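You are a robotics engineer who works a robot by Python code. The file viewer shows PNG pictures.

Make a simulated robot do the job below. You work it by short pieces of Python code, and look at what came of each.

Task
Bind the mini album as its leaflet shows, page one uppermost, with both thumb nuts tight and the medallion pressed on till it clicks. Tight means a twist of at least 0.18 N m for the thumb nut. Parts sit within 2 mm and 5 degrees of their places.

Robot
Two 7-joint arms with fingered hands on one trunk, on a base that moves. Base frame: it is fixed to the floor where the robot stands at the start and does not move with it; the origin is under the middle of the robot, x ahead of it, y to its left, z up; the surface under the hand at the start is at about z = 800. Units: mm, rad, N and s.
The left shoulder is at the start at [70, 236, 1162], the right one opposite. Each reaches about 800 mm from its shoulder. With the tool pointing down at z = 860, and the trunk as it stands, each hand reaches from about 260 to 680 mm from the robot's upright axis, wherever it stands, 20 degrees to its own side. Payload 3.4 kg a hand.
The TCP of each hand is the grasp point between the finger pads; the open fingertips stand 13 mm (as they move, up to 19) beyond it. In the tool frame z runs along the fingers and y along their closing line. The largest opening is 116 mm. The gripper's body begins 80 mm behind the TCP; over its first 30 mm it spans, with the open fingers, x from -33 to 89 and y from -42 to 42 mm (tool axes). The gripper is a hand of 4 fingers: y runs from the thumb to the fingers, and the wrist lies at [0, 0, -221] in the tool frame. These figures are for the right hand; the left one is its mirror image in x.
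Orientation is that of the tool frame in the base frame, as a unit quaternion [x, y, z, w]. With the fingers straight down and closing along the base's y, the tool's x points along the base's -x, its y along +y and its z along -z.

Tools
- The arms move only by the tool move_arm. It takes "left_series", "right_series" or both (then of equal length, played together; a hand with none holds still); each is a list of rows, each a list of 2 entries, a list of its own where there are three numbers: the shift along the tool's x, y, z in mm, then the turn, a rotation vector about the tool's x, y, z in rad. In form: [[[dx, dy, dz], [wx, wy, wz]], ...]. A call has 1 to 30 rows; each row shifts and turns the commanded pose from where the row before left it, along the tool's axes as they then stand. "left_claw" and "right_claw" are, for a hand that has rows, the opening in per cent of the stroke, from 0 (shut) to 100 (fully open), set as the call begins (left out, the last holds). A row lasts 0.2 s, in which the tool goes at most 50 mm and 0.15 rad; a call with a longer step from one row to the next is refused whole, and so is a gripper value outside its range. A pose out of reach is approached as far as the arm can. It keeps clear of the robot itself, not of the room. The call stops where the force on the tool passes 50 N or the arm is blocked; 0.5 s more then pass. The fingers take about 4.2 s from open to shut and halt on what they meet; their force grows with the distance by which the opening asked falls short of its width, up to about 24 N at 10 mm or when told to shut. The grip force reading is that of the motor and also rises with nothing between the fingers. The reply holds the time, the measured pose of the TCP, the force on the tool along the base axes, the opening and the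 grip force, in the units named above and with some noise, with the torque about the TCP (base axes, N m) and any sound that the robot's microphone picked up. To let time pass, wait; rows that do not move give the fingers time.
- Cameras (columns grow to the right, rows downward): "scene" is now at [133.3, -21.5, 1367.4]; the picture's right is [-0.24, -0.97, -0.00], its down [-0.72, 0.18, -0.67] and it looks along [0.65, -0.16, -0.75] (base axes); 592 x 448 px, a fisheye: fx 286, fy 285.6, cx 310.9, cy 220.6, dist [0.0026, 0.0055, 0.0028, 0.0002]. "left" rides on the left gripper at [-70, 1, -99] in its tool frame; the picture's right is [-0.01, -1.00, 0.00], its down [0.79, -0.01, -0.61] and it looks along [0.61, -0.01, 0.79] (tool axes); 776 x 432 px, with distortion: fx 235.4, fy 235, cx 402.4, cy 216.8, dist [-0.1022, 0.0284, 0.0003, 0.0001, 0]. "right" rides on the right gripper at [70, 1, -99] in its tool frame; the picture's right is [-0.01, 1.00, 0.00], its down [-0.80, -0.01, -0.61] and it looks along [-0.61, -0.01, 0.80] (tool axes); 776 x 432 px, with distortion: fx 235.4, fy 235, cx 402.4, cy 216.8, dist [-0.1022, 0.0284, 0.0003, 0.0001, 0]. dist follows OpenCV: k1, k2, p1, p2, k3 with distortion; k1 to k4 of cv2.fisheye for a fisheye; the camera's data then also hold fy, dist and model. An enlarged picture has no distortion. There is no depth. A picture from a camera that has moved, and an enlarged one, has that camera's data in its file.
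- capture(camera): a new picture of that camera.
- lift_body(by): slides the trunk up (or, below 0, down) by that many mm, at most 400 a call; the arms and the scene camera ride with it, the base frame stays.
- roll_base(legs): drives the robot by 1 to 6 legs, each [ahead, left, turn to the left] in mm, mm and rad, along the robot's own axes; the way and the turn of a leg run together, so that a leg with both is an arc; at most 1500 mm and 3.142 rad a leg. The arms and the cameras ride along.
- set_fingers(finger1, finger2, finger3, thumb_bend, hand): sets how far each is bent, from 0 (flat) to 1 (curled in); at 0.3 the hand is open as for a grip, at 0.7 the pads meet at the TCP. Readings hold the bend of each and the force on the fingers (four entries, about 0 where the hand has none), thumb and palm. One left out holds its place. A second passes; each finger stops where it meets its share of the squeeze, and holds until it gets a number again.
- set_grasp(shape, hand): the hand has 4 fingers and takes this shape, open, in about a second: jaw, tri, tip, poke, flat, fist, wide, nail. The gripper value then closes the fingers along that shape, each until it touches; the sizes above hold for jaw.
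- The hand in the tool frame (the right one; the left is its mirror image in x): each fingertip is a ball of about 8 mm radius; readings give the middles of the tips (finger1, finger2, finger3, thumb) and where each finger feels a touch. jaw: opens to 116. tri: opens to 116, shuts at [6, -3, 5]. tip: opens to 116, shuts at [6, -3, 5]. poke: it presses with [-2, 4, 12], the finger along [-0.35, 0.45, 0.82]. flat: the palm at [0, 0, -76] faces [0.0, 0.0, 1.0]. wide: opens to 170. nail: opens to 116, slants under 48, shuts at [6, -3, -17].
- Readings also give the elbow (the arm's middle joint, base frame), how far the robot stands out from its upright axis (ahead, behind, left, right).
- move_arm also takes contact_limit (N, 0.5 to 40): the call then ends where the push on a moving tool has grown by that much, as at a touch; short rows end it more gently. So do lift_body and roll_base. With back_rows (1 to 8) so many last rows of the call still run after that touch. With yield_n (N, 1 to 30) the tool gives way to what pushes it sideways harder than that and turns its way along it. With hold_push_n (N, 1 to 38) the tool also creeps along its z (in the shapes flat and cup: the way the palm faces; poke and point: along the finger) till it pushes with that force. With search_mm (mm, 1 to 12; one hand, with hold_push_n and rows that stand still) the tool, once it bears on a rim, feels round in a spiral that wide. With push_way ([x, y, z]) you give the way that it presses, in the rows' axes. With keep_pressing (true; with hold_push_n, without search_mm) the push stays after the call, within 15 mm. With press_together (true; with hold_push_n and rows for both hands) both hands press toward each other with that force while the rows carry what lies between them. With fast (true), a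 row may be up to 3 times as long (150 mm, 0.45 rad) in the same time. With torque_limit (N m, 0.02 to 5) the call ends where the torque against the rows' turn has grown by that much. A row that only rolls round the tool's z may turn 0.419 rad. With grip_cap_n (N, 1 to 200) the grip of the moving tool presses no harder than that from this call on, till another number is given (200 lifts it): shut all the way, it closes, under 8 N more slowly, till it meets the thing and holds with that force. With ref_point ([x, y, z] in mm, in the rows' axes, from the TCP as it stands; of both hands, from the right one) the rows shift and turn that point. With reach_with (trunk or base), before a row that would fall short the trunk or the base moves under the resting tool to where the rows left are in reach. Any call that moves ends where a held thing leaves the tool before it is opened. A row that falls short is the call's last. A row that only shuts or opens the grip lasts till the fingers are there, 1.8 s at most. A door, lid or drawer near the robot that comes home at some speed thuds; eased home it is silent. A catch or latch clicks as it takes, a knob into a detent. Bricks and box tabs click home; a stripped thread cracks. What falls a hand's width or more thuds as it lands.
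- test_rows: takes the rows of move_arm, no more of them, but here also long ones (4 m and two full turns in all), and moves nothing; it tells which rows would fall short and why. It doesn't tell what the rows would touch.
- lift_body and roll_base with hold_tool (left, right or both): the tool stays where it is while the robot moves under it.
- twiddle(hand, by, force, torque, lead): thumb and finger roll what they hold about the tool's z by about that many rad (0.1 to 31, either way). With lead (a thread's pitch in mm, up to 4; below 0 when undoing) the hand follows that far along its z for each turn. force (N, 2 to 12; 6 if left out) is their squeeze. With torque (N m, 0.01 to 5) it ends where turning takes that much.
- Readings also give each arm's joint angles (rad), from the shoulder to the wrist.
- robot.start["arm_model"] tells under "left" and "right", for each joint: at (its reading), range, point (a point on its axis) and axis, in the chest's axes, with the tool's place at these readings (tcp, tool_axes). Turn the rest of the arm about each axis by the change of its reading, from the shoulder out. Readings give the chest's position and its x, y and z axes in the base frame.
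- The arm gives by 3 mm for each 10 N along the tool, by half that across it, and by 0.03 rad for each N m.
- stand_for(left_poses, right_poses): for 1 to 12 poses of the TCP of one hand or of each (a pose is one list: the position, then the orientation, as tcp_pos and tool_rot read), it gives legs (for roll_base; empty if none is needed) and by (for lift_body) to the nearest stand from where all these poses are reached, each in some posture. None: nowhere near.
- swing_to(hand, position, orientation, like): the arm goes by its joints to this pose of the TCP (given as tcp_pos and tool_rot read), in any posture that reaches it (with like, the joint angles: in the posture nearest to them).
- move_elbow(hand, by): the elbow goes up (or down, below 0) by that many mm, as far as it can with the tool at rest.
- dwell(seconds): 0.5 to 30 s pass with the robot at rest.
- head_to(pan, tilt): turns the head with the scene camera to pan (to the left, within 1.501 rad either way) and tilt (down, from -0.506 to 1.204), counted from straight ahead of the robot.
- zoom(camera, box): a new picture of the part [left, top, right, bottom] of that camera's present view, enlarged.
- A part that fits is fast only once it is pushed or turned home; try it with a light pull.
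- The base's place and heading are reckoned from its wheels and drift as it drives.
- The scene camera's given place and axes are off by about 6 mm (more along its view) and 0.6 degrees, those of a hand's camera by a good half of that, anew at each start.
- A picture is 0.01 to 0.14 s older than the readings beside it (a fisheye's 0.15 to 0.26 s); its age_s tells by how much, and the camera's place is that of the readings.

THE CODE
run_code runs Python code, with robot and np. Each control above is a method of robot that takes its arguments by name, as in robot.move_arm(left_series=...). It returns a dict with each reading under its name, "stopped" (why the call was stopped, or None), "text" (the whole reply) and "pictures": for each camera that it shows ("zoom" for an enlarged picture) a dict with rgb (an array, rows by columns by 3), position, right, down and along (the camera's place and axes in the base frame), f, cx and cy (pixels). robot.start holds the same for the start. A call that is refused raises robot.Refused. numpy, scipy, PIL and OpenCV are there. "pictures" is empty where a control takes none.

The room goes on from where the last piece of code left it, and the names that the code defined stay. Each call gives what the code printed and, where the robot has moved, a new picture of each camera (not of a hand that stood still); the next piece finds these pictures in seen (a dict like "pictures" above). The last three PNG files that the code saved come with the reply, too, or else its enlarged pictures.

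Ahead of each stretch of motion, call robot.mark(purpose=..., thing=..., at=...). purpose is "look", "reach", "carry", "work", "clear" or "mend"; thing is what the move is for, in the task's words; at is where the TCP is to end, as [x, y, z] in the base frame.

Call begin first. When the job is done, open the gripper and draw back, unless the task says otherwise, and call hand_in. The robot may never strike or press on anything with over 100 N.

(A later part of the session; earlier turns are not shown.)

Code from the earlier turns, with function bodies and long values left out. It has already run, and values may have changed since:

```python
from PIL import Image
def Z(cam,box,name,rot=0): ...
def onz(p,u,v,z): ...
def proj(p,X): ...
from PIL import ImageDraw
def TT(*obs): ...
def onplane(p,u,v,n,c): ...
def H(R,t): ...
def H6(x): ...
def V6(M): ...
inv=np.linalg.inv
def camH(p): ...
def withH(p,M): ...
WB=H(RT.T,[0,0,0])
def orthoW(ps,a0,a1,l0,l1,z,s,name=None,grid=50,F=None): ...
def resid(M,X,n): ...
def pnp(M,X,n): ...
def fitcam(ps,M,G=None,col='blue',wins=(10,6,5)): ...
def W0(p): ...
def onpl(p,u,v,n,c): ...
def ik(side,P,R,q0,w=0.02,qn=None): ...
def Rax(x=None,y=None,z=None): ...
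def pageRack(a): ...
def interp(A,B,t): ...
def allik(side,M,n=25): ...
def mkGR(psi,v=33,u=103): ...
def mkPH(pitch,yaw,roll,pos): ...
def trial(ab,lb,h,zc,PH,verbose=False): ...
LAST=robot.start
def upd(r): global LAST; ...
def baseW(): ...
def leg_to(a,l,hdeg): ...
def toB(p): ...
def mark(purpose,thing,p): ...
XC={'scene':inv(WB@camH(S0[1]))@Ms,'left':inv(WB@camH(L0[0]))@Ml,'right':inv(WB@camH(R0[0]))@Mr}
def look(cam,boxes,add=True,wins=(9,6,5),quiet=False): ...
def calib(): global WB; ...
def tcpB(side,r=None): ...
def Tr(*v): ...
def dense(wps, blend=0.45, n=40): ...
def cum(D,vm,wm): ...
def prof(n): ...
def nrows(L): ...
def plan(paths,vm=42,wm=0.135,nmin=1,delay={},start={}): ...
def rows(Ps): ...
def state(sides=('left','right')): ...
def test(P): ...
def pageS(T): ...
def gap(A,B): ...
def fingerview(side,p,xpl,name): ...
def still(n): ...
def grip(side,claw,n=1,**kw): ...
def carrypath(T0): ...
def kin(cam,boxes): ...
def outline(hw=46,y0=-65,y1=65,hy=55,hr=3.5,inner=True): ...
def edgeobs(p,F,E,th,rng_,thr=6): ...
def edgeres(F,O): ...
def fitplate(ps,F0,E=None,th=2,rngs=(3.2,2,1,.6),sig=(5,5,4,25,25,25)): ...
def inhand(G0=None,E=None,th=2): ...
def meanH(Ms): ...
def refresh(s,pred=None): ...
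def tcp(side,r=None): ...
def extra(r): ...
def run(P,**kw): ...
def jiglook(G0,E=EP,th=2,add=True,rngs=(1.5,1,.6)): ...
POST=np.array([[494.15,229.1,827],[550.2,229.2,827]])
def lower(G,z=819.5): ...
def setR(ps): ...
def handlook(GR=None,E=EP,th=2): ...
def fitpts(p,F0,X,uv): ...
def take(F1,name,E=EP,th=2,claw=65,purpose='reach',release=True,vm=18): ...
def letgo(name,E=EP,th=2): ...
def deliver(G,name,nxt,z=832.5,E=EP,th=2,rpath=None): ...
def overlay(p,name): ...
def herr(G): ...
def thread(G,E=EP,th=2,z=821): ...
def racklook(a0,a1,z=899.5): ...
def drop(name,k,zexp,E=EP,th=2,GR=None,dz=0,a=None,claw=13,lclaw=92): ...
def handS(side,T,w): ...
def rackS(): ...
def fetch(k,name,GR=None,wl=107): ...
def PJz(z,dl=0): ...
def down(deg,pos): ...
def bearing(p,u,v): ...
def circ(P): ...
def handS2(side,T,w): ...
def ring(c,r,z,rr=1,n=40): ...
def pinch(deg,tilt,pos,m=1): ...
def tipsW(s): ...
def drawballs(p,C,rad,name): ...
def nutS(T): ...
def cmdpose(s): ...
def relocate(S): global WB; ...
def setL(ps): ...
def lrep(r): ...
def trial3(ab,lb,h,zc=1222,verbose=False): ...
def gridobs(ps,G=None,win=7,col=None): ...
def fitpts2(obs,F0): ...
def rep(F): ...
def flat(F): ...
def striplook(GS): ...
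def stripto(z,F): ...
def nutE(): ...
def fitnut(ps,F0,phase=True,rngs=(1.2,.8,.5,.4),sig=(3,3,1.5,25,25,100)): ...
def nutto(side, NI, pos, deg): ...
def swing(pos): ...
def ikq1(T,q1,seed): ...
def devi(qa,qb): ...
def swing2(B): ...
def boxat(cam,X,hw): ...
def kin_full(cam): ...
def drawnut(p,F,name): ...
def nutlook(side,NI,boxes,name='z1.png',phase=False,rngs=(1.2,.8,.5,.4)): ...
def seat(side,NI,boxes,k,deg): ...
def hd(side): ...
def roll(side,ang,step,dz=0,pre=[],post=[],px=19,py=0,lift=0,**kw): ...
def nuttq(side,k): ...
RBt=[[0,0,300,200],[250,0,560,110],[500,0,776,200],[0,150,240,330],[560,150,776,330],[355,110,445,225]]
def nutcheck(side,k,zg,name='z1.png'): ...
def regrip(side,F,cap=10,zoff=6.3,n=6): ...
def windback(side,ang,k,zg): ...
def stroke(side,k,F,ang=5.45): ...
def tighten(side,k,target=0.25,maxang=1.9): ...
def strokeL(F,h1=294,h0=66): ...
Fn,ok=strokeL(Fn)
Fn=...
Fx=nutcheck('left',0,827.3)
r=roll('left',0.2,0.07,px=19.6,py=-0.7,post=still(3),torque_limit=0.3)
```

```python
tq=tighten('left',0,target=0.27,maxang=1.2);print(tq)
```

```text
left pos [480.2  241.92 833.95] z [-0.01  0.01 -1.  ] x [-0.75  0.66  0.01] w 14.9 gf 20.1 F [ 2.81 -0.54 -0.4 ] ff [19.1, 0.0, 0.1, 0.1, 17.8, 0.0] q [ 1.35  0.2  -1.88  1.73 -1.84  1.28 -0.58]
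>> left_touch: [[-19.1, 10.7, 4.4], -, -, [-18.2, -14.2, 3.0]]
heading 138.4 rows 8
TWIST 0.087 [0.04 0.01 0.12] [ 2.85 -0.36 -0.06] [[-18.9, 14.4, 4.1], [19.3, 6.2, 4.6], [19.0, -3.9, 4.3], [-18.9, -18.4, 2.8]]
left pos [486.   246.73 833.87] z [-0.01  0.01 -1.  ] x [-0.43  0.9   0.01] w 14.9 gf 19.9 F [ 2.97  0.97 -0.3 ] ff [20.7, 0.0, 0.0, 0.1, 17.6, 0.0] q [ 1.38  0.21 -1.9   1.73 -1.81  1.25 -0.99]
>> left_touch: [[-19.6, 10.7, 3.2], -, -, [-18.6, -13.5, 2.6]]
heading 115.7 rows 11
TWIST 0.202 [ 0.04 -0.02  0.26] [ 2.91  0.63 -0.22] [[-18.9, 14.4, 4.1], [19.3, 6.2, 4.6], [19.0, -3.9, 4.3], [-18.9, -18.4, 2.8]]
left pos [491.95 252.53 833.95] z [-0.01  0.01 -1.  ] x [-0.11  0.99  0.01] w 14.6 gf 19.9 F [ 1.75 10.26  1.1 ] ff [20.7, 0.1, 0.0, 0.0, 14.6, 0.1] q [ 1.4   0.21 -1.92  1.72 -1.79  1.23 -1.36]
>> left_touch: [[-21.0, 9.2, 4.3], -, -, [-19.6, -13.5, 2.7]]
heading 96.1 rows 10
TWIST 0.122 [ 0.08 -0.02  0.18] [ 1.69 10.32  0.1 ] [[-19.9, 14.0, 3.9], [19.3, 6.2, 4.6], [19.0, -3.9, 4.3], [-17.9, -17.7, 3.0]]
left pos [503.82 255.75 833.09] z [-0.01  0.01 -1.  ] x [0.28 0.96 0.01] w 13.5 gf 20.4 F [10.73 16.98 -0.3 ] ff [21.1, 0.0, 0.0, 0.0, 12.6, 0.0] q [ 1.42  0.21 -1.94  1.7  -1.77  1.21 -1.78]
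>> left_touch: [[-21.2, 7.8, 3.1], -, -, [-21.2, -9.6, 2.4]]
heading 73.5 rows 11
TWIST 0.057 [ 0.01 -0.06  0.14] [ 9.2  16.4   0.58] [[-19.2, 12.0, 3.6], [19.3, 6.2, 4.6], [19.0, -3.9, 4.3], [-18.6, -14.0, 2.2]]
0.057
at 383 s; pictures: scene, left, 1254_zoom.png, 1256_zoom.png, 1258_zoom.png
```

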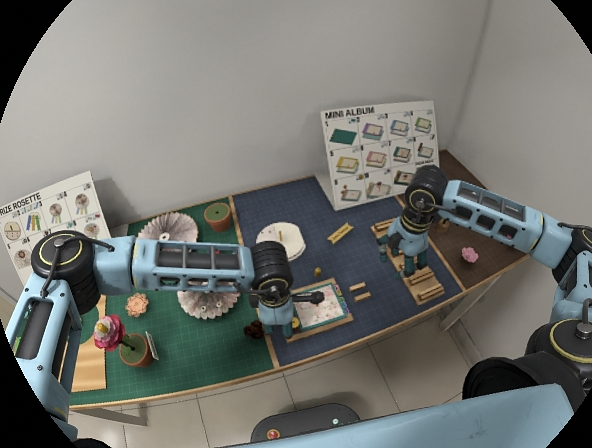

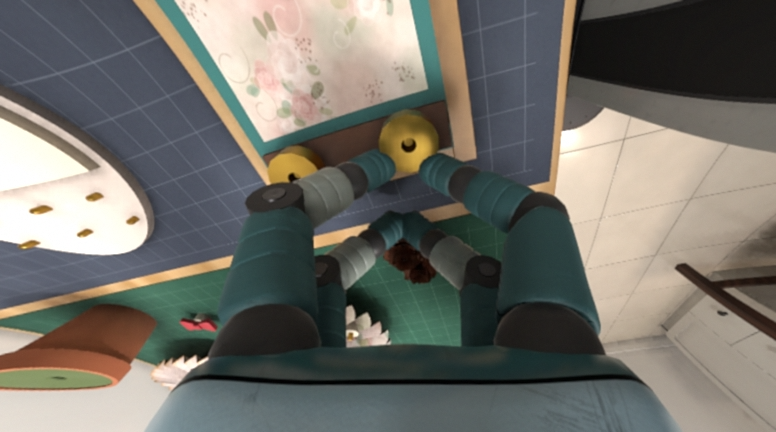

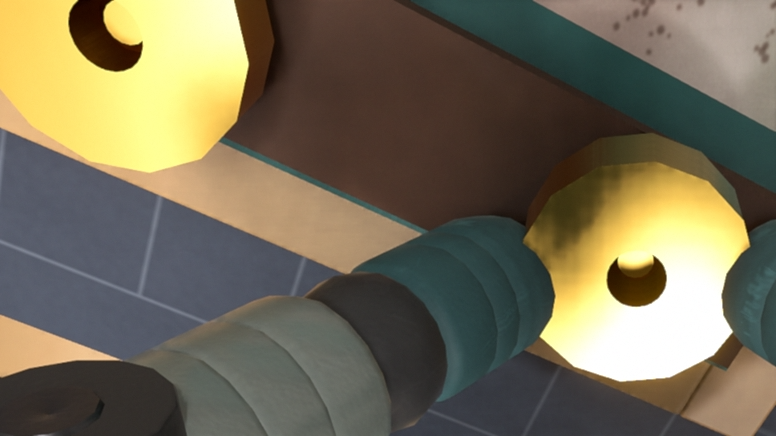

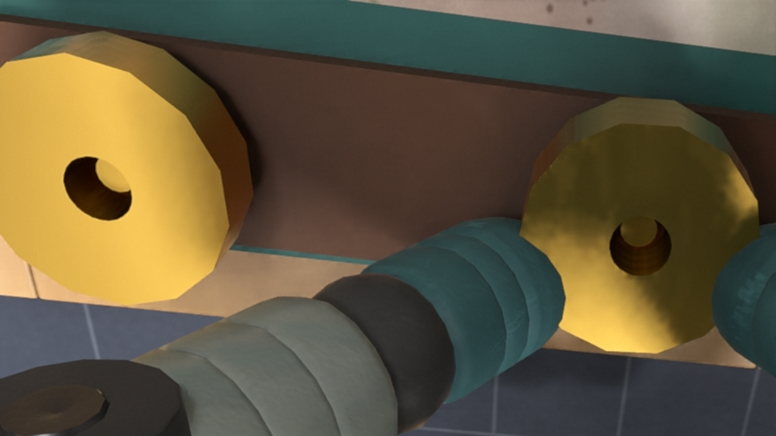

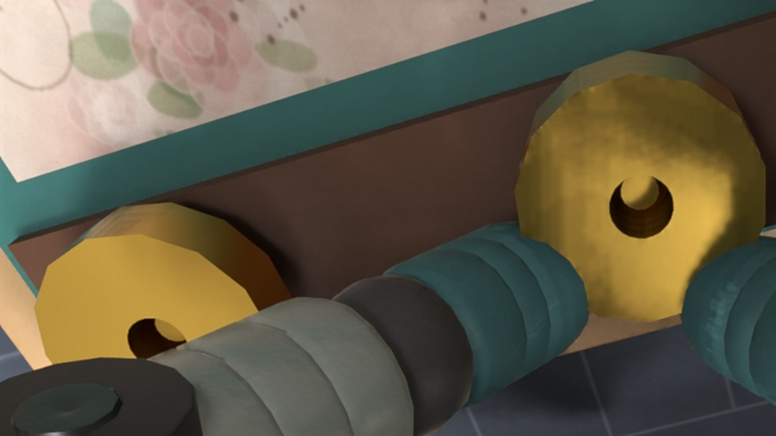

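```python
import glob,json,os
print(LAST['text'])
print(os.getcwd(),glob.glob('*125[0-9]_zoom.png'),glob.glob('/**/1254_zoom.png',recursive=False))
Fx=nutcheck('left',0,827.3);print(np.degrees(np.arctan2(Fx[1,0],Fx[0,0]))%(360/14),cmdpose('left')[:3,3],tcp('left')[:3,3])
```

```text
time_s: 382.9
left_tcp_pos: [564.3, 19.9, 833.5]
left_tool_rot: [0.914, 0.407, 0.0, -0.007]
left_force: [17.0, 10.7, -0.3]
left_mean force: [15.37, 10.84, 0.58]
left_torque: [-0.02, -0.06, 0.14]
left_width: 13.5
left_finger_force: 20.4
left_shape: tip
left_bend: [0.68, 0.71, 0.72, 0.63]
left_finger forces: [21.1, 0.0, 0.0, 0.0, 12.6, 0.0]
left_fingertips: [[-19.2, 12.0, 3.6], [19.3, 6.2, 4.6], [19.0, -3.9, 4.3], [-18.6, -14.0, 2.2]]
left_touch: [[-21.2, 7.8, 3.1], -, -, [-21.2, -9.6, 2.4]]
left_joint angles: [1.424, 0.211, -1.943, 1.696, -1.77, 1.206, -1.777]
left_elbow: [678.0, 274.5, 1170.4]
right_tcp_pos: [453.2, -242.7, 907.3]
right_tool_rot: [-0.601, 0.8, 0.001, 0.002]
right_force: [-0.8, -0.2, 0.1]
right_mean force: [-0.24, -0.06, 0.05]
right_torque: [-0.02, 0.03, -0.02]
right_width: 35.5
right_finger_force: 0.1
right_shape: tip
right_bend: [0.58, 0.58, 0.58, 0.58]
right_finger forces: [0.0, 0.0, 0.1, 0.0, 0.1, 0.0]
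right_fingertips: [[18.3, 25.7, 3.8], [-18.9, 24.6, 4.4], [-19.0, -24.5, 4.7], [18.1, -26.5, 4.2]]
right_joint angles: [0.918, 1.201, -1.133, 2.004, -1.845, 1.496, 0.494]
right_elbow: [144.5, -277.8, 1156.3]
left joints allow a turn about the tool's z of: [1.222, -5.411]
trunk travel left (down, up): [-729.0, 211.0]
robot x, y, heading: [249.9, 222.9, -0.548]
stands out: [484.0, 263.0, 332.0, 550.0]
chest position: [254.9, 222.3, 1222.3]
chest axes: [[0.8526, -0.5226, -0.0041], [0.5226, 0.8526, -0.0021], [0.0046, -0.0003, 1.0]]
head pan, tilt: [-0.239, 0.838]
/workdir/runs/start0 [] []
left 95 0.053 dpos [-2.2   1.02 -0.34] drot [-0.01  0.07 -0.04]
plate fit n 116 inl 109 med 0.025 d [-0.26 -0.06  0.62  0.22 -0.07 -1.05]
nut [493.36 228.43 827.92] in tool [-29.66  -0.46   4.08] tool z [-0.59  0.45]
2.161484618721204 [498.75 247.71 834.65] [502.23 256.72 832.13]
at 383 s; pictures: scene, z1.png
```

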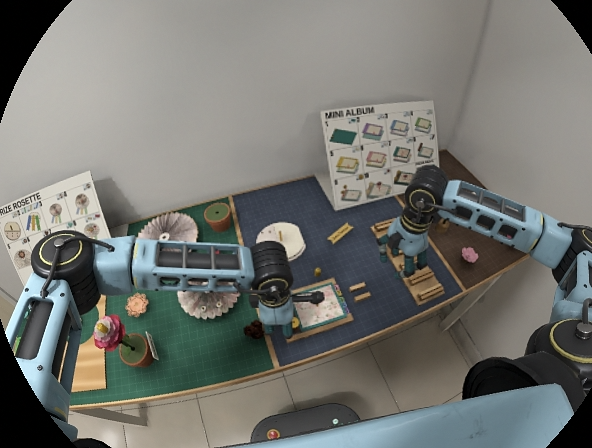

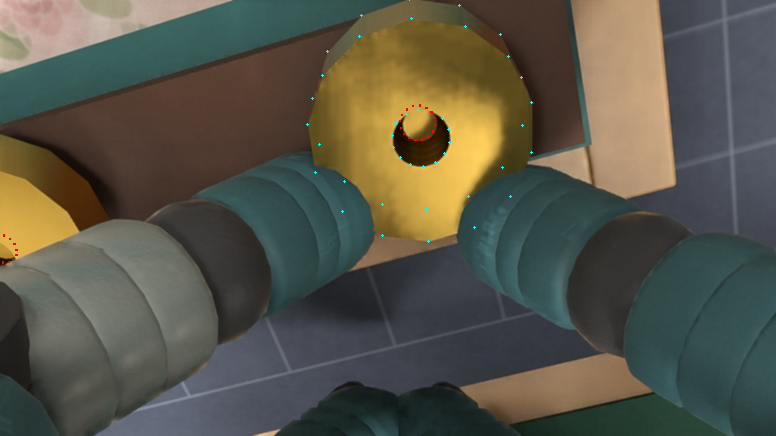

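```python
print([k for k in robot.capture(camera='left').keys()][:12])
mark('work','thumb nut',pinch(95,0,[*POST[0,:2],829],-1)[:3,3])
r=upd(robot.move_arm(left_series=still(1),left_claw=30));refresh('left');state(['left']);extra(r)
roll('left',-0.7,0.148,px=19.2,py=0)
Fn=nutcheck('left',0,827.3,'z2.png');POST[0,:2]=Fn[:2,3];ph=lambda F:round(np.degrees(np.arctan2(F[1,0],F[0,0]))%(360/14),1);print(ph(Fn))
```

```text
['stopped', 'text', 'taken', 'pictures']
left pos [504.37 256.06 832.52] z [-0.01  0.01 -1.  ] x [0.28 0.96 0.01] w 34.9 gf 0.0 F [-0.22  0.    0.4 ] ff [1.0, 0.0, 0.0, 0.1, 0.1, 0.0] q [ 1.43  0.22 -1.94  1.7  -1.77  1.2  -1.78]
>> left_touch: [[-22.7, 27.7, 14.3], -, -, -]
left pos [486.4  246.64 834.31] z [-0.01  0.   -1.  ] x [-0.39  0.92  0.01] w 34.6 gf 0.1 F [-0.03  0.54  0.4 ] ff [0.1, 0.0, 0.0, 0.0, 0.0, 0.0] q [ 1.38  0.21 -1.9   1.73 -1.82  1.24 -1.04]
heading 113.1 rows 7
left 53 0.059 dpos [-1.68  1.21 -0.66] drot [ 0.09 -0.03 -0.  ]
plate fit n 136 inl 136 med 0.013 d [-0.03 -0.02  0.42 -0.04  0.05 -1.  ]
nut [493.58 228.49 827.72] in tool [-20.65   0.11   6.  ] tool z [-0.37  0.15]
2.2
at 387 s; pictures: scene, left, z2.png
```

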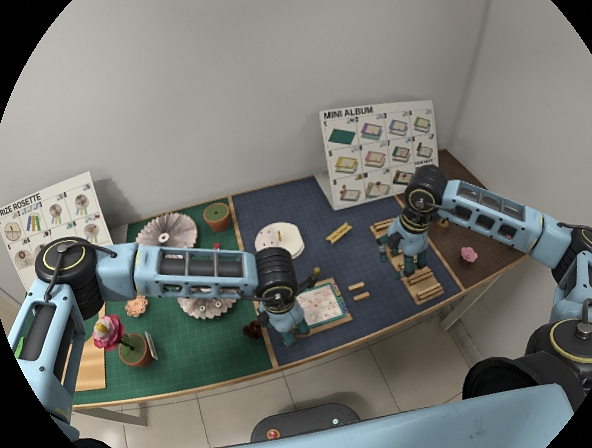

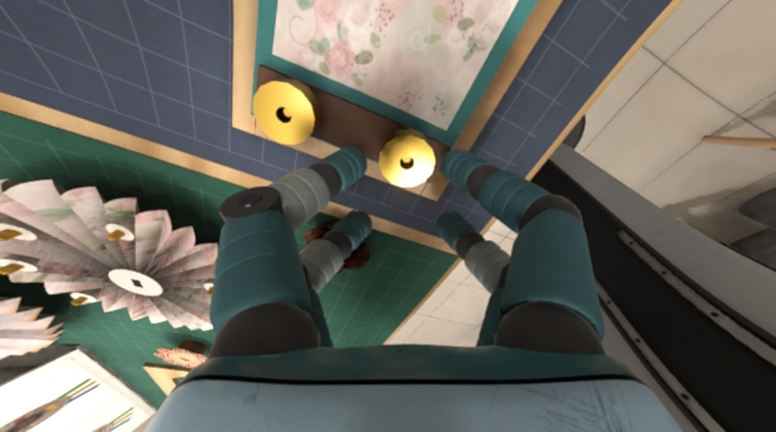

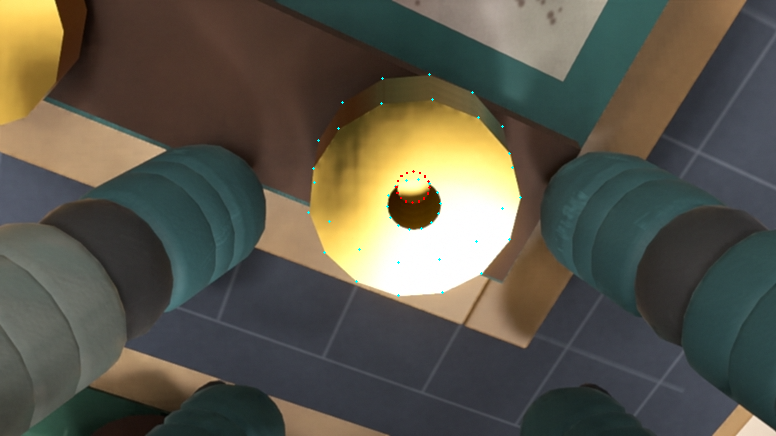

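```python
ps=look('left',RBt[:-1]+[[235,65,335,160],[360,110,455,205]],add=False,wins=(7,5,4))
for p,k in((ps[-2],1),(ps[-1],0)):
    F_=fitnut([p],Tr(*(POST[0,:2]+[56*k,0]),827.5),sig=(2,2,3,1,1,100),rngs=(1.5,1,.6,.4));print(k,F_[:3,3],ph(F_))
regrip('left',Fn,cap=22,zoff=6.3,n=8)
r=roll('left',0.18,0.07,px=19.2,post=still(2),torque_limit=0.33);print('TWIST',nuttq('left',0),r['left_fingertips'])
Fx=nutcheck('left',0,827.5);print(ph(Fx))
```

```text
left 51 0.062 dpos [-1.67  1.2  -0.65] drot [ 0.09 -0.03 -0.  ]
plate fit n 134 inl 134 med 0.012 d [-0.2   0.11  0.07 -0.01 -0.01 -1.39]
1 [549.36 228.54 827.57] 14.7
plate fit n 136 inl 134 med 0.011 d [-0.01 -0.    0.23  0.    0.01 -1.11]
0 [493.58 228.49 827.73] 2.1
left pos [486.07 246.13 834.11] z [-0.01  0.   -1.  ] x [-0.39  0.92  0.  ] w 14.7 gf 22.2 F [0.19 0.76 0.2 ] ff [20.0, 0.0, 0.0, 0.0, 19.7, 0.0] q [ 1.38  0.21 -1.9   1.73 -1.82  1.25 -1.04]
>> left_touch: [[-19.1, 10.8, 4.0], -, -, [-18.0, -13.0, 3.1]]
left pos [489.87 246.92 834.24] z [-0.01  0.01 -1.  ] x [-0.23  0.97  0.01] w 15.0 gf 22.5 F [1.34 2.52 0.1 ] ff [24.2, 0.1, 0.0, 0.1, 21.8, 0.0] q [ 1.39  0.21 -1.91  1.72 -1.8   1.24 -1.23]
>> left_touch: [[-20.0, 12.0, 3.9], -, -, [-17.5, -12.3, 2.7]]
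heading 103.1 rows 7
TWIST (0.262, array([ 0.06, -0.01,  0.29]), array([0.97, 2.88, 0.06])) [[-18.7, 16.3, 4.2], [18.8, 5.2, 4.8], [18.5, -4.7, 3.7], [-19.4, -17.3, 3.0]]
left 62 0.054 dpos [-1.17  1.92 -0.8 ] drot [ 0.09  0.08 -0.09]
plate fit n 130 inl 125 med 0.024 d [ 0.51  0.32  0.07 -0.    0.08 -0.87]
nut [494.1  228.81 827.57] in tool [-20.     0.39   5.86] tool z [-0.61  0.43]
24.8
at 393 s; pictures: scene, left, z1.png
```

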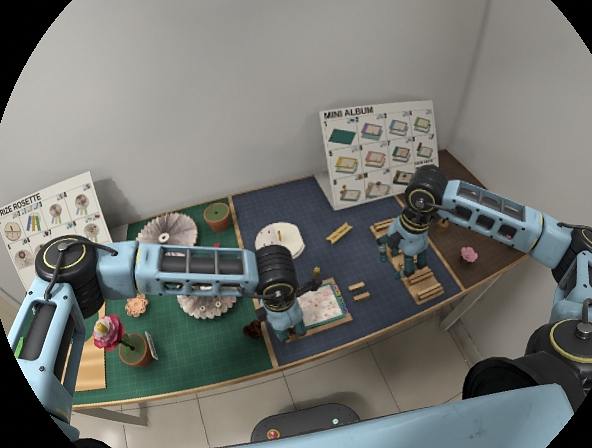

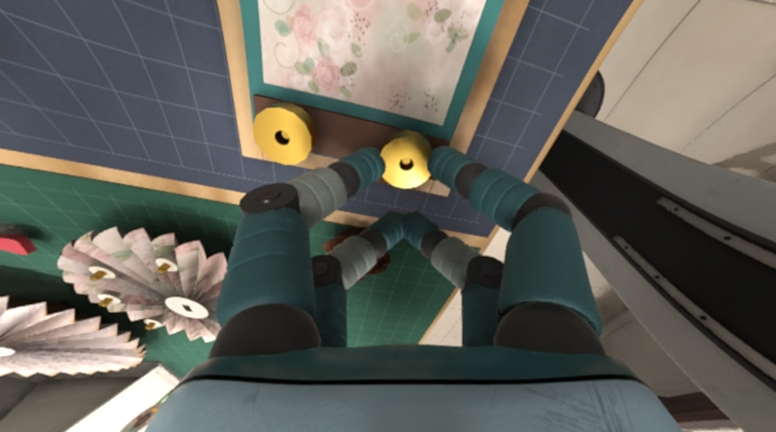

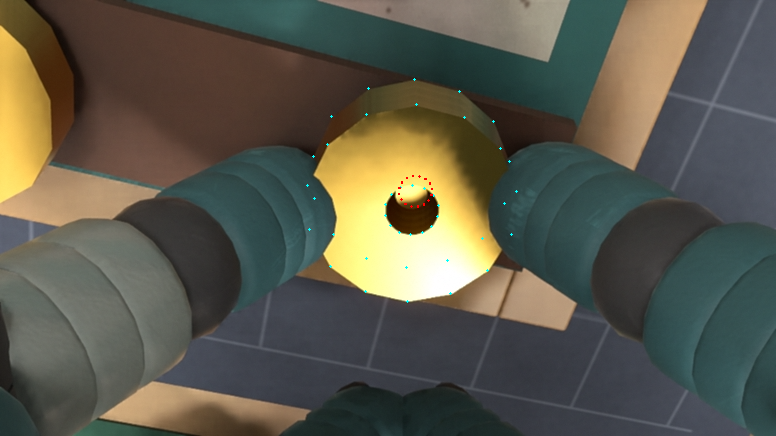

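```python
POST[0,:2]=Fx[:2,3]
for i in range(3):
    r=upd(robot.dwell(seconds=0.5));print(nuttq('left',0))
Fx=nutcheck('left',0,827.5);print(ph(Fx))
```

```text
(0.289, array([ 0.03, -0.02,  0.32]), array([0.87, 2.79, 0.2 ]))
(0.255, array([ 0.06, -0.05,  0.29]), array([ 1.09,  2.82, -0.42]))
(0.261, array([ 0.03, -0.06,  0.29]), array([ 0.8 ,  2.8 , -0.13]))
left 63 0.056 dpos [-1.17  1.93 -0.8 ] drot [ 0.09  0.08 -0.09]
plate fit n 130 inl 126 med 0.025 d [ 0.   -0.    0.07  0.01  0.05  2.29]
nut [494.1  228.81 827.57] in tool [-20.01   0.39   5.86] tool z [-0.61  0.43]
24.8
at 394 s; pictures: scene, z1.png
```

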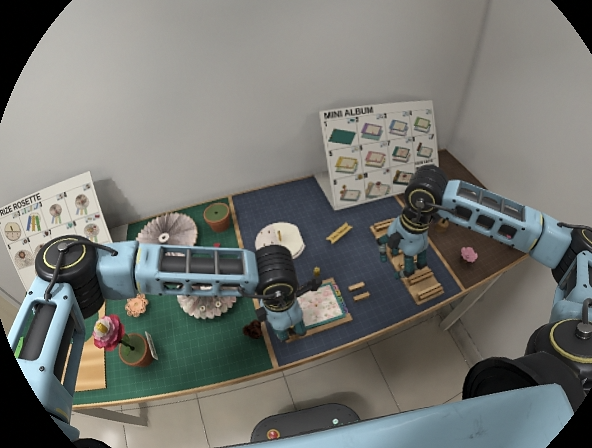

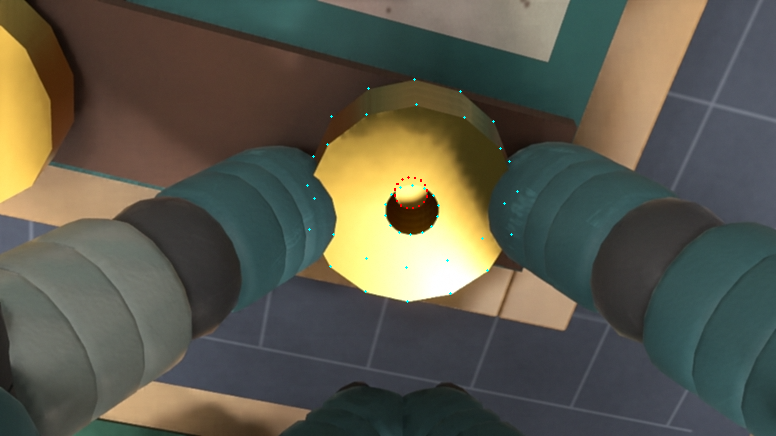

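```python
p=robot.capture(camera='scene')['pictures']['scene'];p=withH(p,WB@camH(p)@XC['scene'])
for nm,u,v,z in(('leaf R',123.5,270,800),('leaf L',28.5,292.5,800),('tmpl',54.5,393,805),('tmpl',105.5,388,805),('tmpl',62,294,805),('tmpl',105,289,805),('doily',136,305,810)): print(nm,onz(p,u,v,z))
print('elbow',(WB@np.r_[LAST['left_elbow'],1])[:3])
ps=kin('scene',[[0,240,170,410]]);Image.fromarray(np.asarray(ps[0]['rgb']).astype(np.uint8)).save('z1.png')
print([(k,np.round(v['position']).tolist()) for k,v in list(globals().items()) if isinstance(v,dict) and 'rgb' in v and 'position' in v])
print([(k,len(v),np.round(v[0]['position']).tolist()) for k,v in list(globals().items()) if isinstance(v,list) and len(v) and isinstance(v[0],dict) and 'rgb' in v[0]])
```

```text
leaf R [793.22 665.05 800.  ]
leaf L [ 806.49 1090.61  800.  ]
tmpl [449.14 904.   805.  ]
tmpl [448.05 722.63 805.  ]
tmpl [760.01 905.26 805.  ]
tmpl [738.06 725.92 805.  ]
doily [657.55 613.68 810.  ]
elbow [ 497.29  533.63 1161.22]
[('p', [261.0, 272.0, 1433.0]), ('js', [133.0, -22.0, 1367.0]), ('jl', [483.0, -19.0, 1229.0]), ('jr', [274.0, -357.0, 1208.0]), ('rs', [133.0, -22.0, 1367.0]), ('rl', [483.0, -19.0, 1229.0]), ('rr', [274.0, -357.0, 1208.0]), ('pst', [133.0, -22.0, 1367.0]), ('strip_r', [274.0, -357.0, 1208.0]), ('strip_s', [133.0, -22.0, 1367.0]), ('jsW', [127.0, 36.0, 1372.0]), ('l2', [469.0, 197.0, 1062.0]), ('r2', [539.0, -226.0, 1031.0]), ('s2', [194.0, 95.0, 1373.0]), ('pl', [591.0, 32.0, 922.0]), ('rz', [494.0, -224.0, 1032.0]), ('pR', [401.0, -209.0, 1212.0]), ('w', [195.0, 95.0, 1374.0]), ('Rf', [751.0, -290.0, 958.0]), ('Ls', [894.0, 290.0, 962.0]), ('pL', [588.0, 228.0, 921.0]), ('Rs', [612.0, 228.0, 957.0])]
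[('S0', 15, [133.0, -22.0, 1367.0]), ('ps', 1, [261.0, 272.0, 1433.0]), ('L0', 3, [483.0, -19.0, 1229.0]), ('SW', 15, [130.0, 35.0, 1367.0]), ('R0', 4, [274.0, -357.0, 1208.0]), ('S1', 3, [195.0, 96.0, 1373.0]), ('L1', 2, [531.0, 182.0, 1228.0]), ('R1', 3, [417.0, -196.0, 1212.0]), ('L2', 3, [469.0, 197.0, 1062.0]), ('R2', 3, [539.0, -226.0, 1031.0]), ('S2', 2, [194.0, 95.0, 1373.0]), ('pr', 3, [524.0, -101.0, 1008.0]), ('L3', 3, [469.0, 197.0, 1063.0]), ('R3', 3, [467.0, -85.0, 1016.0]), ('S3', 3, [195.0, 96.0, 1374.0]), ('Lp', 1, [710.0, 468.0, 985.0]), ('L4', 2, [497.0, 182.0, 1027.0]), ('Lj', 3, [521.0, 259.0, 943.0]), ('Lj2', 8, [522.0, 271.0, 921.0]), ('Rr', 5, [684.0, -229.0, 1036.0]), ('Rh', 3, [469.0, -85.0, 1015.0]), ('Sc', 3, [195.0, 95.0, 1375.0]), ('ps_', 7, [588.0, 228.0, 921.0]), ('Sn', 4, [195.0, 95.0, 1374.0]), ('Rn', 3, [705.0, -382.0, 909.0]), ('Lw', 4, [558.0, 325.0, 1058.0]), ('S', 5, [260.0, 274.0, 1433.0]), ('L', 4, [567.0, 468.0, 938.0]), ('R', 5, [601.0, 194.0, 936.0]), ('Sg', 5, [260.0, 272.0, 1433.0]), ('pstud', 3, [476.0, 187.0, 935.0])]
at 394 s; pictures: z1.png
```

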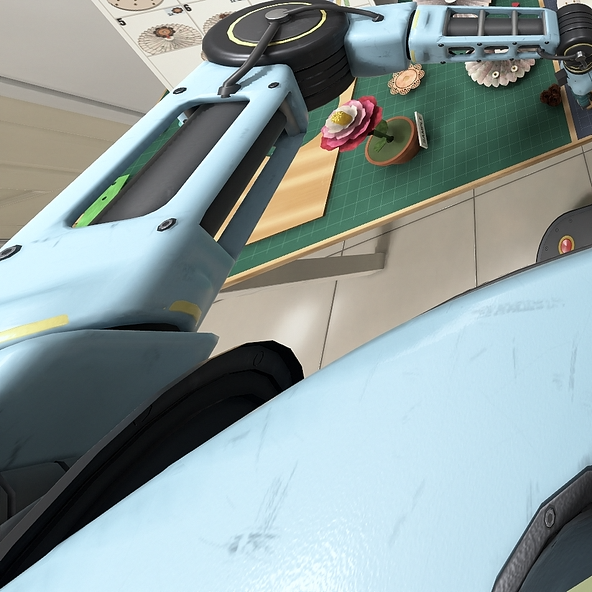

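```python
X=np.array([644,822,810.]);ims=[]
for nm in('SW','S','Sg','Lw','Lp','S1','S2','S3','Sc','Sn','L'):
    for i,q in enumerate(globals()[nm]):
        u,v=proj(q,X);h,w_=q['rgb'].shape[:2]
        if 0<u<w_ and 0<v<h:
            sc=q['f']/np.linalg.norm(X-q['position']);print(nm,i,round(u),round(v),round(sc,2));R_=130*sc
            ims.append(Image.fromarray(np.asarray(q['rgb']).astype(np.uint8)).crop((u-R_,v-R_,u+R_,v+R_)).resize((400,400),Image.LANCZOS))
o=Image.new('RGB',(1200,400*((len(ims)+2)//3)))
for i,m_ in enumerate(ims): o.paste(m_,(400*(i%3),400*(i//3)))
o.save('z1.png')
```

```text
SW 0 119 188 0.26
SW 1 471 339 0.67
SW 2 474 11 0.65
Sg 1 224 183 0.64
at 394 s; pictures: z1.png
```

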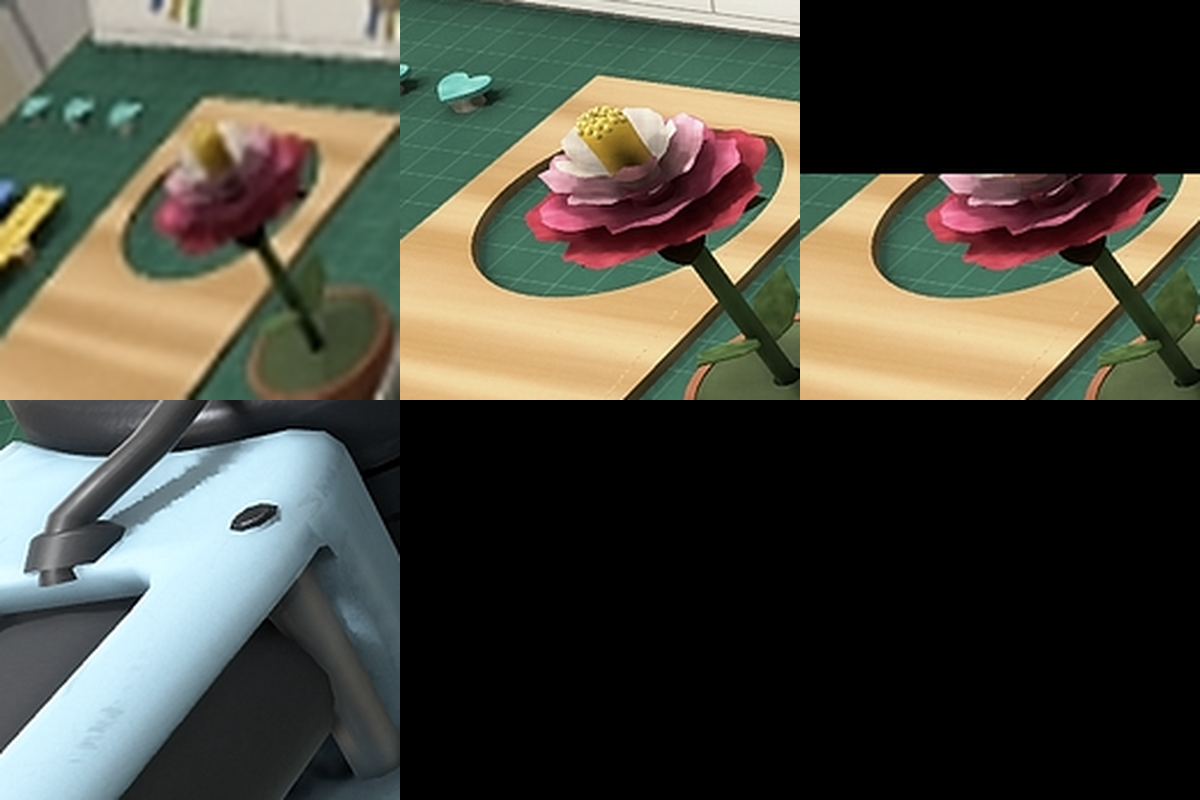

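```python
ims=[]
for nm in('w','s2','Ls','l2','L1','L2','L3','L4','R1','R2','R3','Rr','Rh','Rf','pL','Rs','Lj','Lj2','L0','jl'):
    v_=globals()[nm]
    for i,q in enumerate(v_ if isinstance(v_,list) else [v_]):
        u,v=proj(q,X);h,w_=q['rgb'].shape[:2]
        if 0<u<w_ and 0<v<h:
            sc=q['f']/np.linalg.norm(X-q['position']);print(nm,i,round(u),round(v),round(sc,2));R_=160*sc
            ims.append(Image.fromarray(np.asarray(q['rgb']).astype(np.uint8)).crop((u-R_,v-R_,u+R_,v+R_)).resize((400,400),Image.LANCZOS))
if ims:
    o=Image.new('RGB',(1200,400*((len(ims)+2)//3)))
    for i,m_ in enumerate(ims): o.paste(m_,(400*(i%3),400*(i//3)))
    o.save('z1.png')
print(sorted(os.listdir('.'))[:80])
Z('left',[130,310,230,400],'z2.png',180)
```

```text
w 0 157 302 0.13
R3 2 447 312 0.41
Rh 2 447 312 0.41
['.link', '.mark', '.new', '.shown', 'left.png', 'n.png', 'now.json', 'o1.png', 'pics', 'printed.txt', 'right.png', 'scene.png', 'z1.png', 'z2.png', 'z3.png']
z2.png 4.27 times; it has an f, cx and cy of its own (436, 776, 3)
at 394 s; pictures: z1.png, z2.png
```

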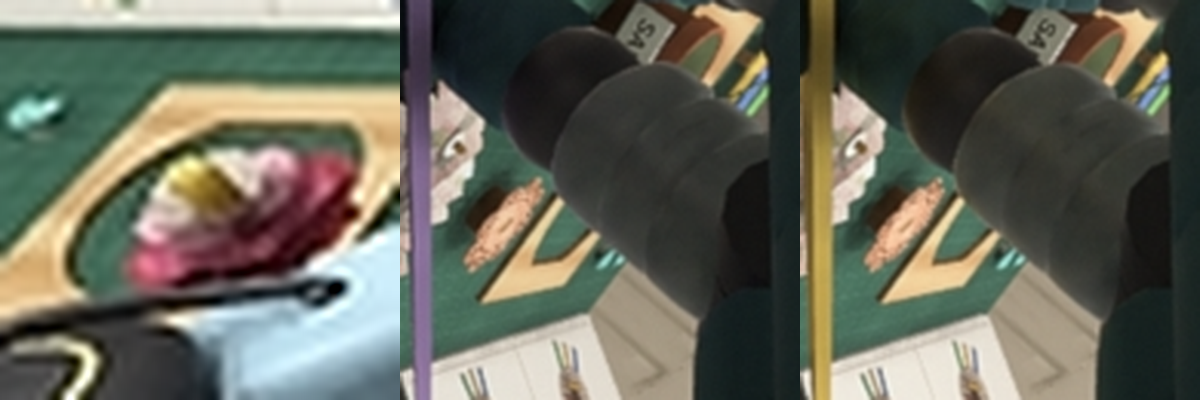

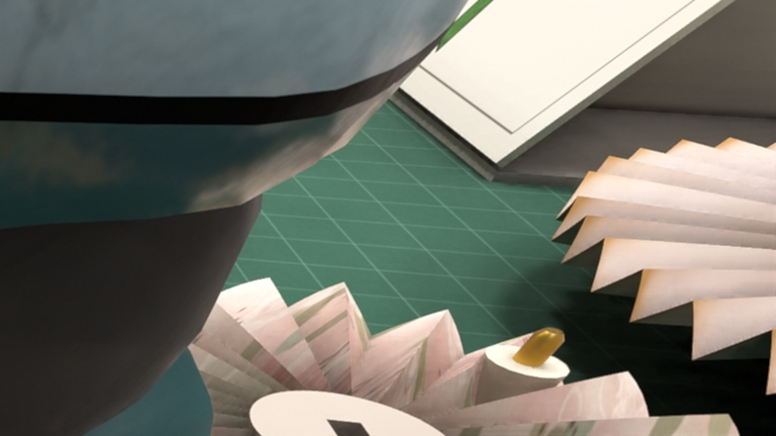

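```python
fs=sorted(os.listdir('pics'),key=lambda f:int(f.split('_')[0]) if f.split('_')[0].isdigit() else -1);print(len(fs),fs[:30])
im=Image.open('pics/'+fs[-1]);print(im.info)
print([f for f in fs if 'scene' in f][:200])
```

```text
2482 ['000_scene.png', '000_left.json', '000_left.png', '000_scene.json', '000_right.png', '000_right.json', '001_scene.png', '001_right.png', '001_right.json', '001_left.png', '001_left.json', '001_scene.json', '002_zoom.json', '002_zoom.png', '003_zoom.json', '003_zoom.png', '004_zoom.png', '004_zoom.json', '005_zoom.png', '005_zoom.json', '006_zoom.json', '006_zoom.png', '007_zoom.json', '007_zoom.png', '008_zoom.png', '008_zoom.json', '009_zoom.png', '009_zoom.json', '010_zoom.json', '010_zoom.png']
{}
['000_scene.png', '000_scene.json', '001_scene.png', '001_scene.json', '048_scene.png', '048_scene.json', '060_scene.png', '060_scene.json', '062_scene.png', '062_scene.json', '078_scene.json', '078_scene.png', '080_scene.png', '080_scene.json', '082_scene.png', '082_scene.json', '096_scene.png', '096_scene.json', '102_scene.png', '102_scene.json', '109_scene.png', '109_scene.json', '115_scene.json', '115_scene.png', '123_scene.json', '123_scene.png', '146_scene.json', '146_scene.png', '157_scene.json', '157_scene.png', '169_scene.png', '169_scene.json', '176_scene.png', '176_scene.json', '181_scene.png', '181_scene.json', '190_scene.png', '190_scene.json', '196_scene.json', '196_scene.png', '212_scene.png', '212_scene.json', '233_scene.json', '233_scene.png', '250_scene.json', '250_scene.png', '257_scene.png', '257_scene.json', '267_scene.png', '267_scene.json', '299_scene.png', '299_scene.json', '316_scene.json', '316_scene.png', '324_scene.png', '324_scene.json', '358_scene.png', '358_scene.json', '375_scene.json', '375_scene.png', '385_scene.png',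 '385_scene.json', '425_scene.png', '425_scene.json', '444_scene.png', '444_scene.json', '456_scene.json', '456_scene.png', '463_scene.png', '463_scene.json', '475_scene.json', '475_scene.png', '477_scene.json', '477_scene.png', '489_scene.json', '489_scene.png', '510_scene.png', '510_scene.json', '521_scene.png', '521_scene.json', '535_scene.png', '535_scene.json', '549_scene.json', '549_scene.png', '555_scene.json', '555_scene.png', '561_scene.png', '561_scene.json', '567_scene.png', '567_scene.json', '571_scene.png', '571_scene.json', '583_scene.png', '583_scene.json', '590_scene.png', '590_scene.json', '592_scene.json', '592_scene.png', '598_scene.json', '598_scene.png', '603_scene.json', '603_scene.png', '608_scene.json', '608_scene.png', '613_scene.png', '613_scene.json', '623_scene.json', '623_scene.png', '649_scene.png', '649_scene.json', '657_scene.json', '657_scene.png', '670_scene.json', '670_scene.png', '679_scene.png', '679_scene.json', '686_scene.json', '686_scene.png', '694_scene.png', '694_scene.json', '715_scene.png', '715_scene.json', '741_scene.json', '741_scene.png', '755_scene.json', '755_scene.png', '773_scene.png', '773_scene.json', '775_scene.png', '775_scene.json', '786_scene.png', '786_scene.json', '794_scene.json', '794_scene.png', '800_scene.json', '800_scene.png', '812_scene.json', '812_scene.png', '867_scene.png', '867_scene.json', '871_scene.json', '871_scene.png', '898_scene.json', '898_scene.png', '913_scene.json', '913_scene.png', '921_scene.png', '921_scene.json', '931_scene.png', '931_scene.json', '934_scene.json', '934_scene.png', '936_scene.json', '936_scene.png', '945_scene.json', '945_scene.png', '964_scene.png', '964_scene.json', '1001_scene.json', '1001_scene.png', '1020_scene.json', '1020_scene.png', '1039_scene.json', '1039_scene.png',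 '1050_scene.json', '1050_scene.png', '1051_scene.png', '1051_scene.json', '1062_scene.png', '1062_scene.json', '1067_scene.json', '1067_scene.png', '1075_scene.png', '1075_scene.json', '1081_scene.png', '1081_scene.json', '1085_scene.png', '1085_scene.json', '1109_scene.json', '1109_scene.png', '1118_scene.png', '1118_scene.json', '1129_scene.json', '1129_scene.png', '1149_scene.png', '1149_scene.json', '1207_scene.json', '1207_scene.png', '1237_scene.json', '1237_scene.png', '1247_scene.png', '1247_scene.json', '1250_scene.png', '1250_scene.json', '1259_scene.json', '1259_scene.png', '1267_scene.json', '1267_scene.png', '1279_scene.png', '1279_scene.json']
at 394 s; pictures: none, as the robot has not moved
```

```python
ids=['048','060','062','078','299','741','773','786','794','800','812','867','871','898','913','921']
o=Image.new('RGB',(1400,1400))
for i,n_ in enumerate(ids):
    m_=Image.open('pics/%s_scene.png'%n_).crop((0,150,260,410)).resize((350,350),Image.LANCZOS);ImageDraw.Draw(m_).text((3,3),n_,fill=(255,0,0));o.paste(m_,(350*(i%4),350*(i//4)))
o.save('z1.png');print(open('pics/812_scene.json').read())
```

```text
{"position": [352.6, 135.5, 1427.2], "right": [-0.7095, -0.7047, 0.0001], "down": [-0.5252, 0.5286, -0.667], "along": [0.47, -0.4732, -0.7451], "f": 286.0, "cx": 310.9, "cy": 220.6, "fy": 285.6, "dist": [0.0026, 0.0055, 0.0028, 0.0002], "model": "fisheye", "age_s": 0.2}
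at 394 s; pictures: z1.png
```

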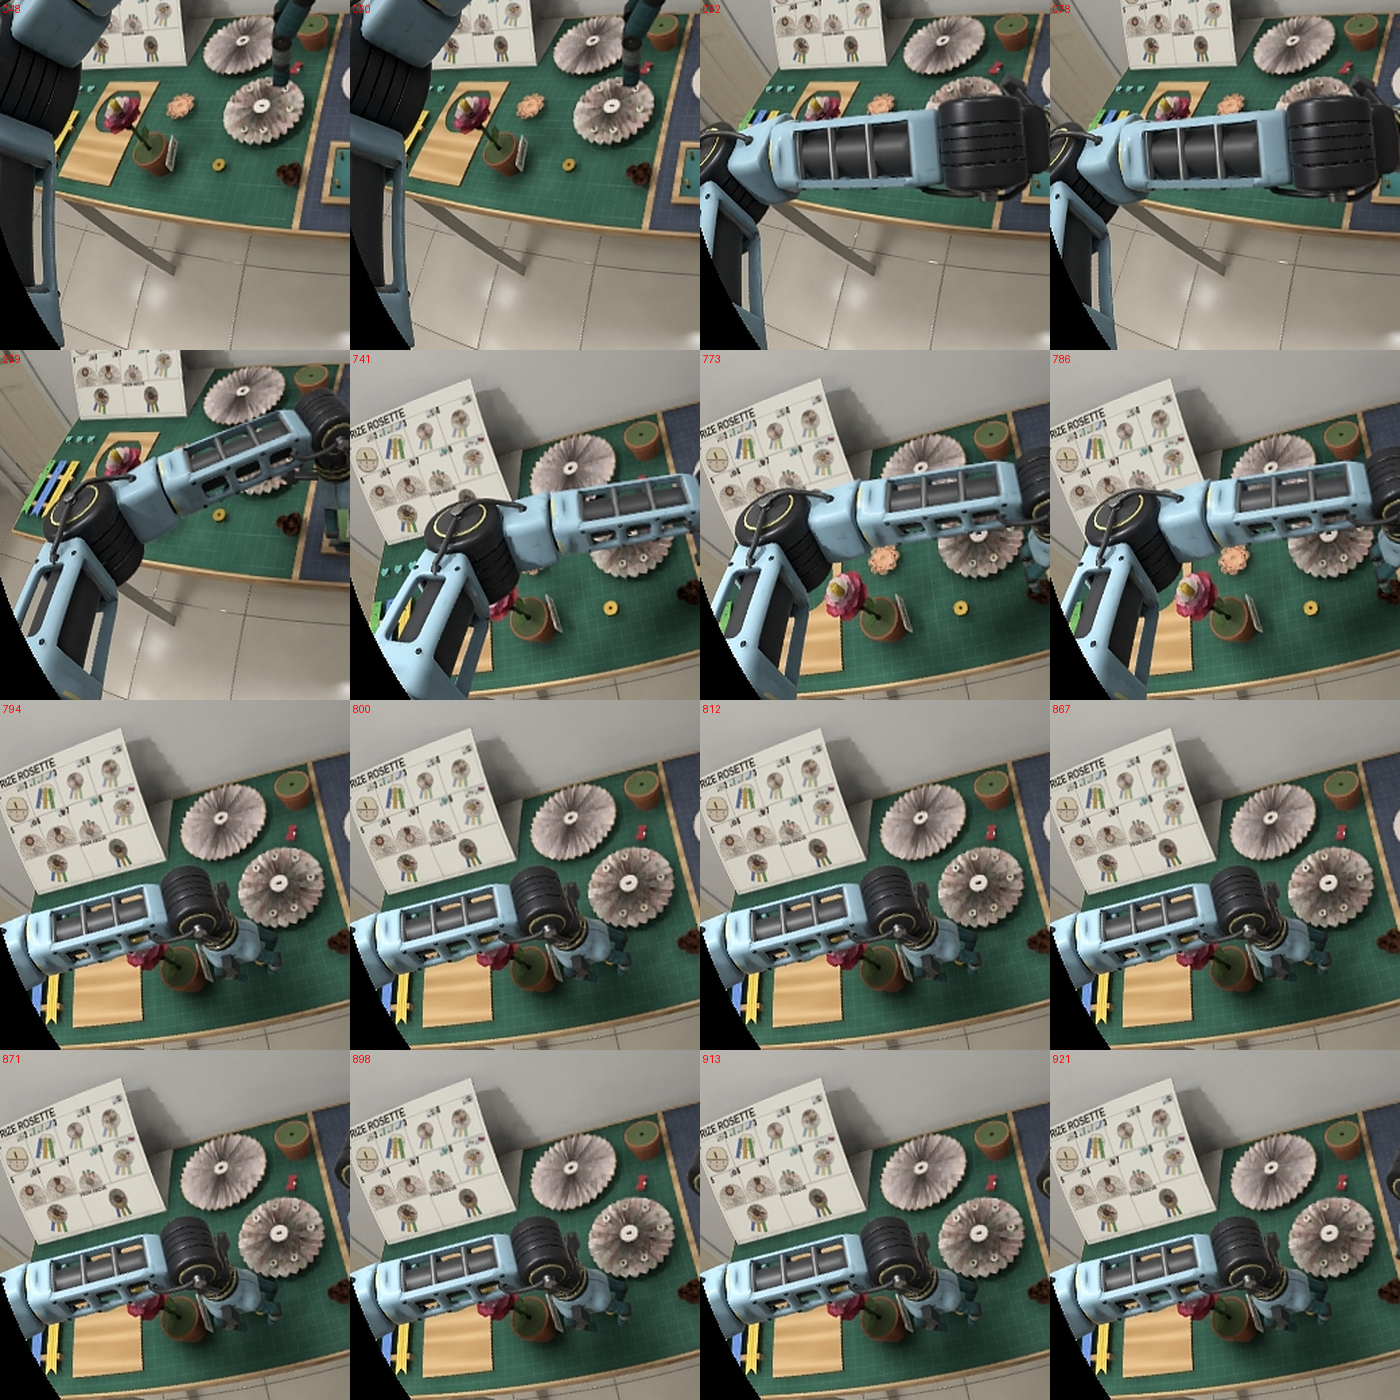

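```python
zs=[f for f in fs if f.endswith('zoom.png') and int(f.split('_')[0])<60]
o=Image.new('RGB',(1600,200*((len(zs)+7)//8)))
for i,f in enumerate(zs):
    m_=Image.open('pics/'+f);m_.thumbnail((200,200));ImageDraw.Draw(m_).text((3,3),f[:3],fill=(255,0,0));o.paste(m_,(200*(i%8),200*(i//8)))
o.save('z1.png');Image.open('pics/000_left.png').save('z2.png')
```

```text
at 394 s; pictures: z1.png, z2.png
```

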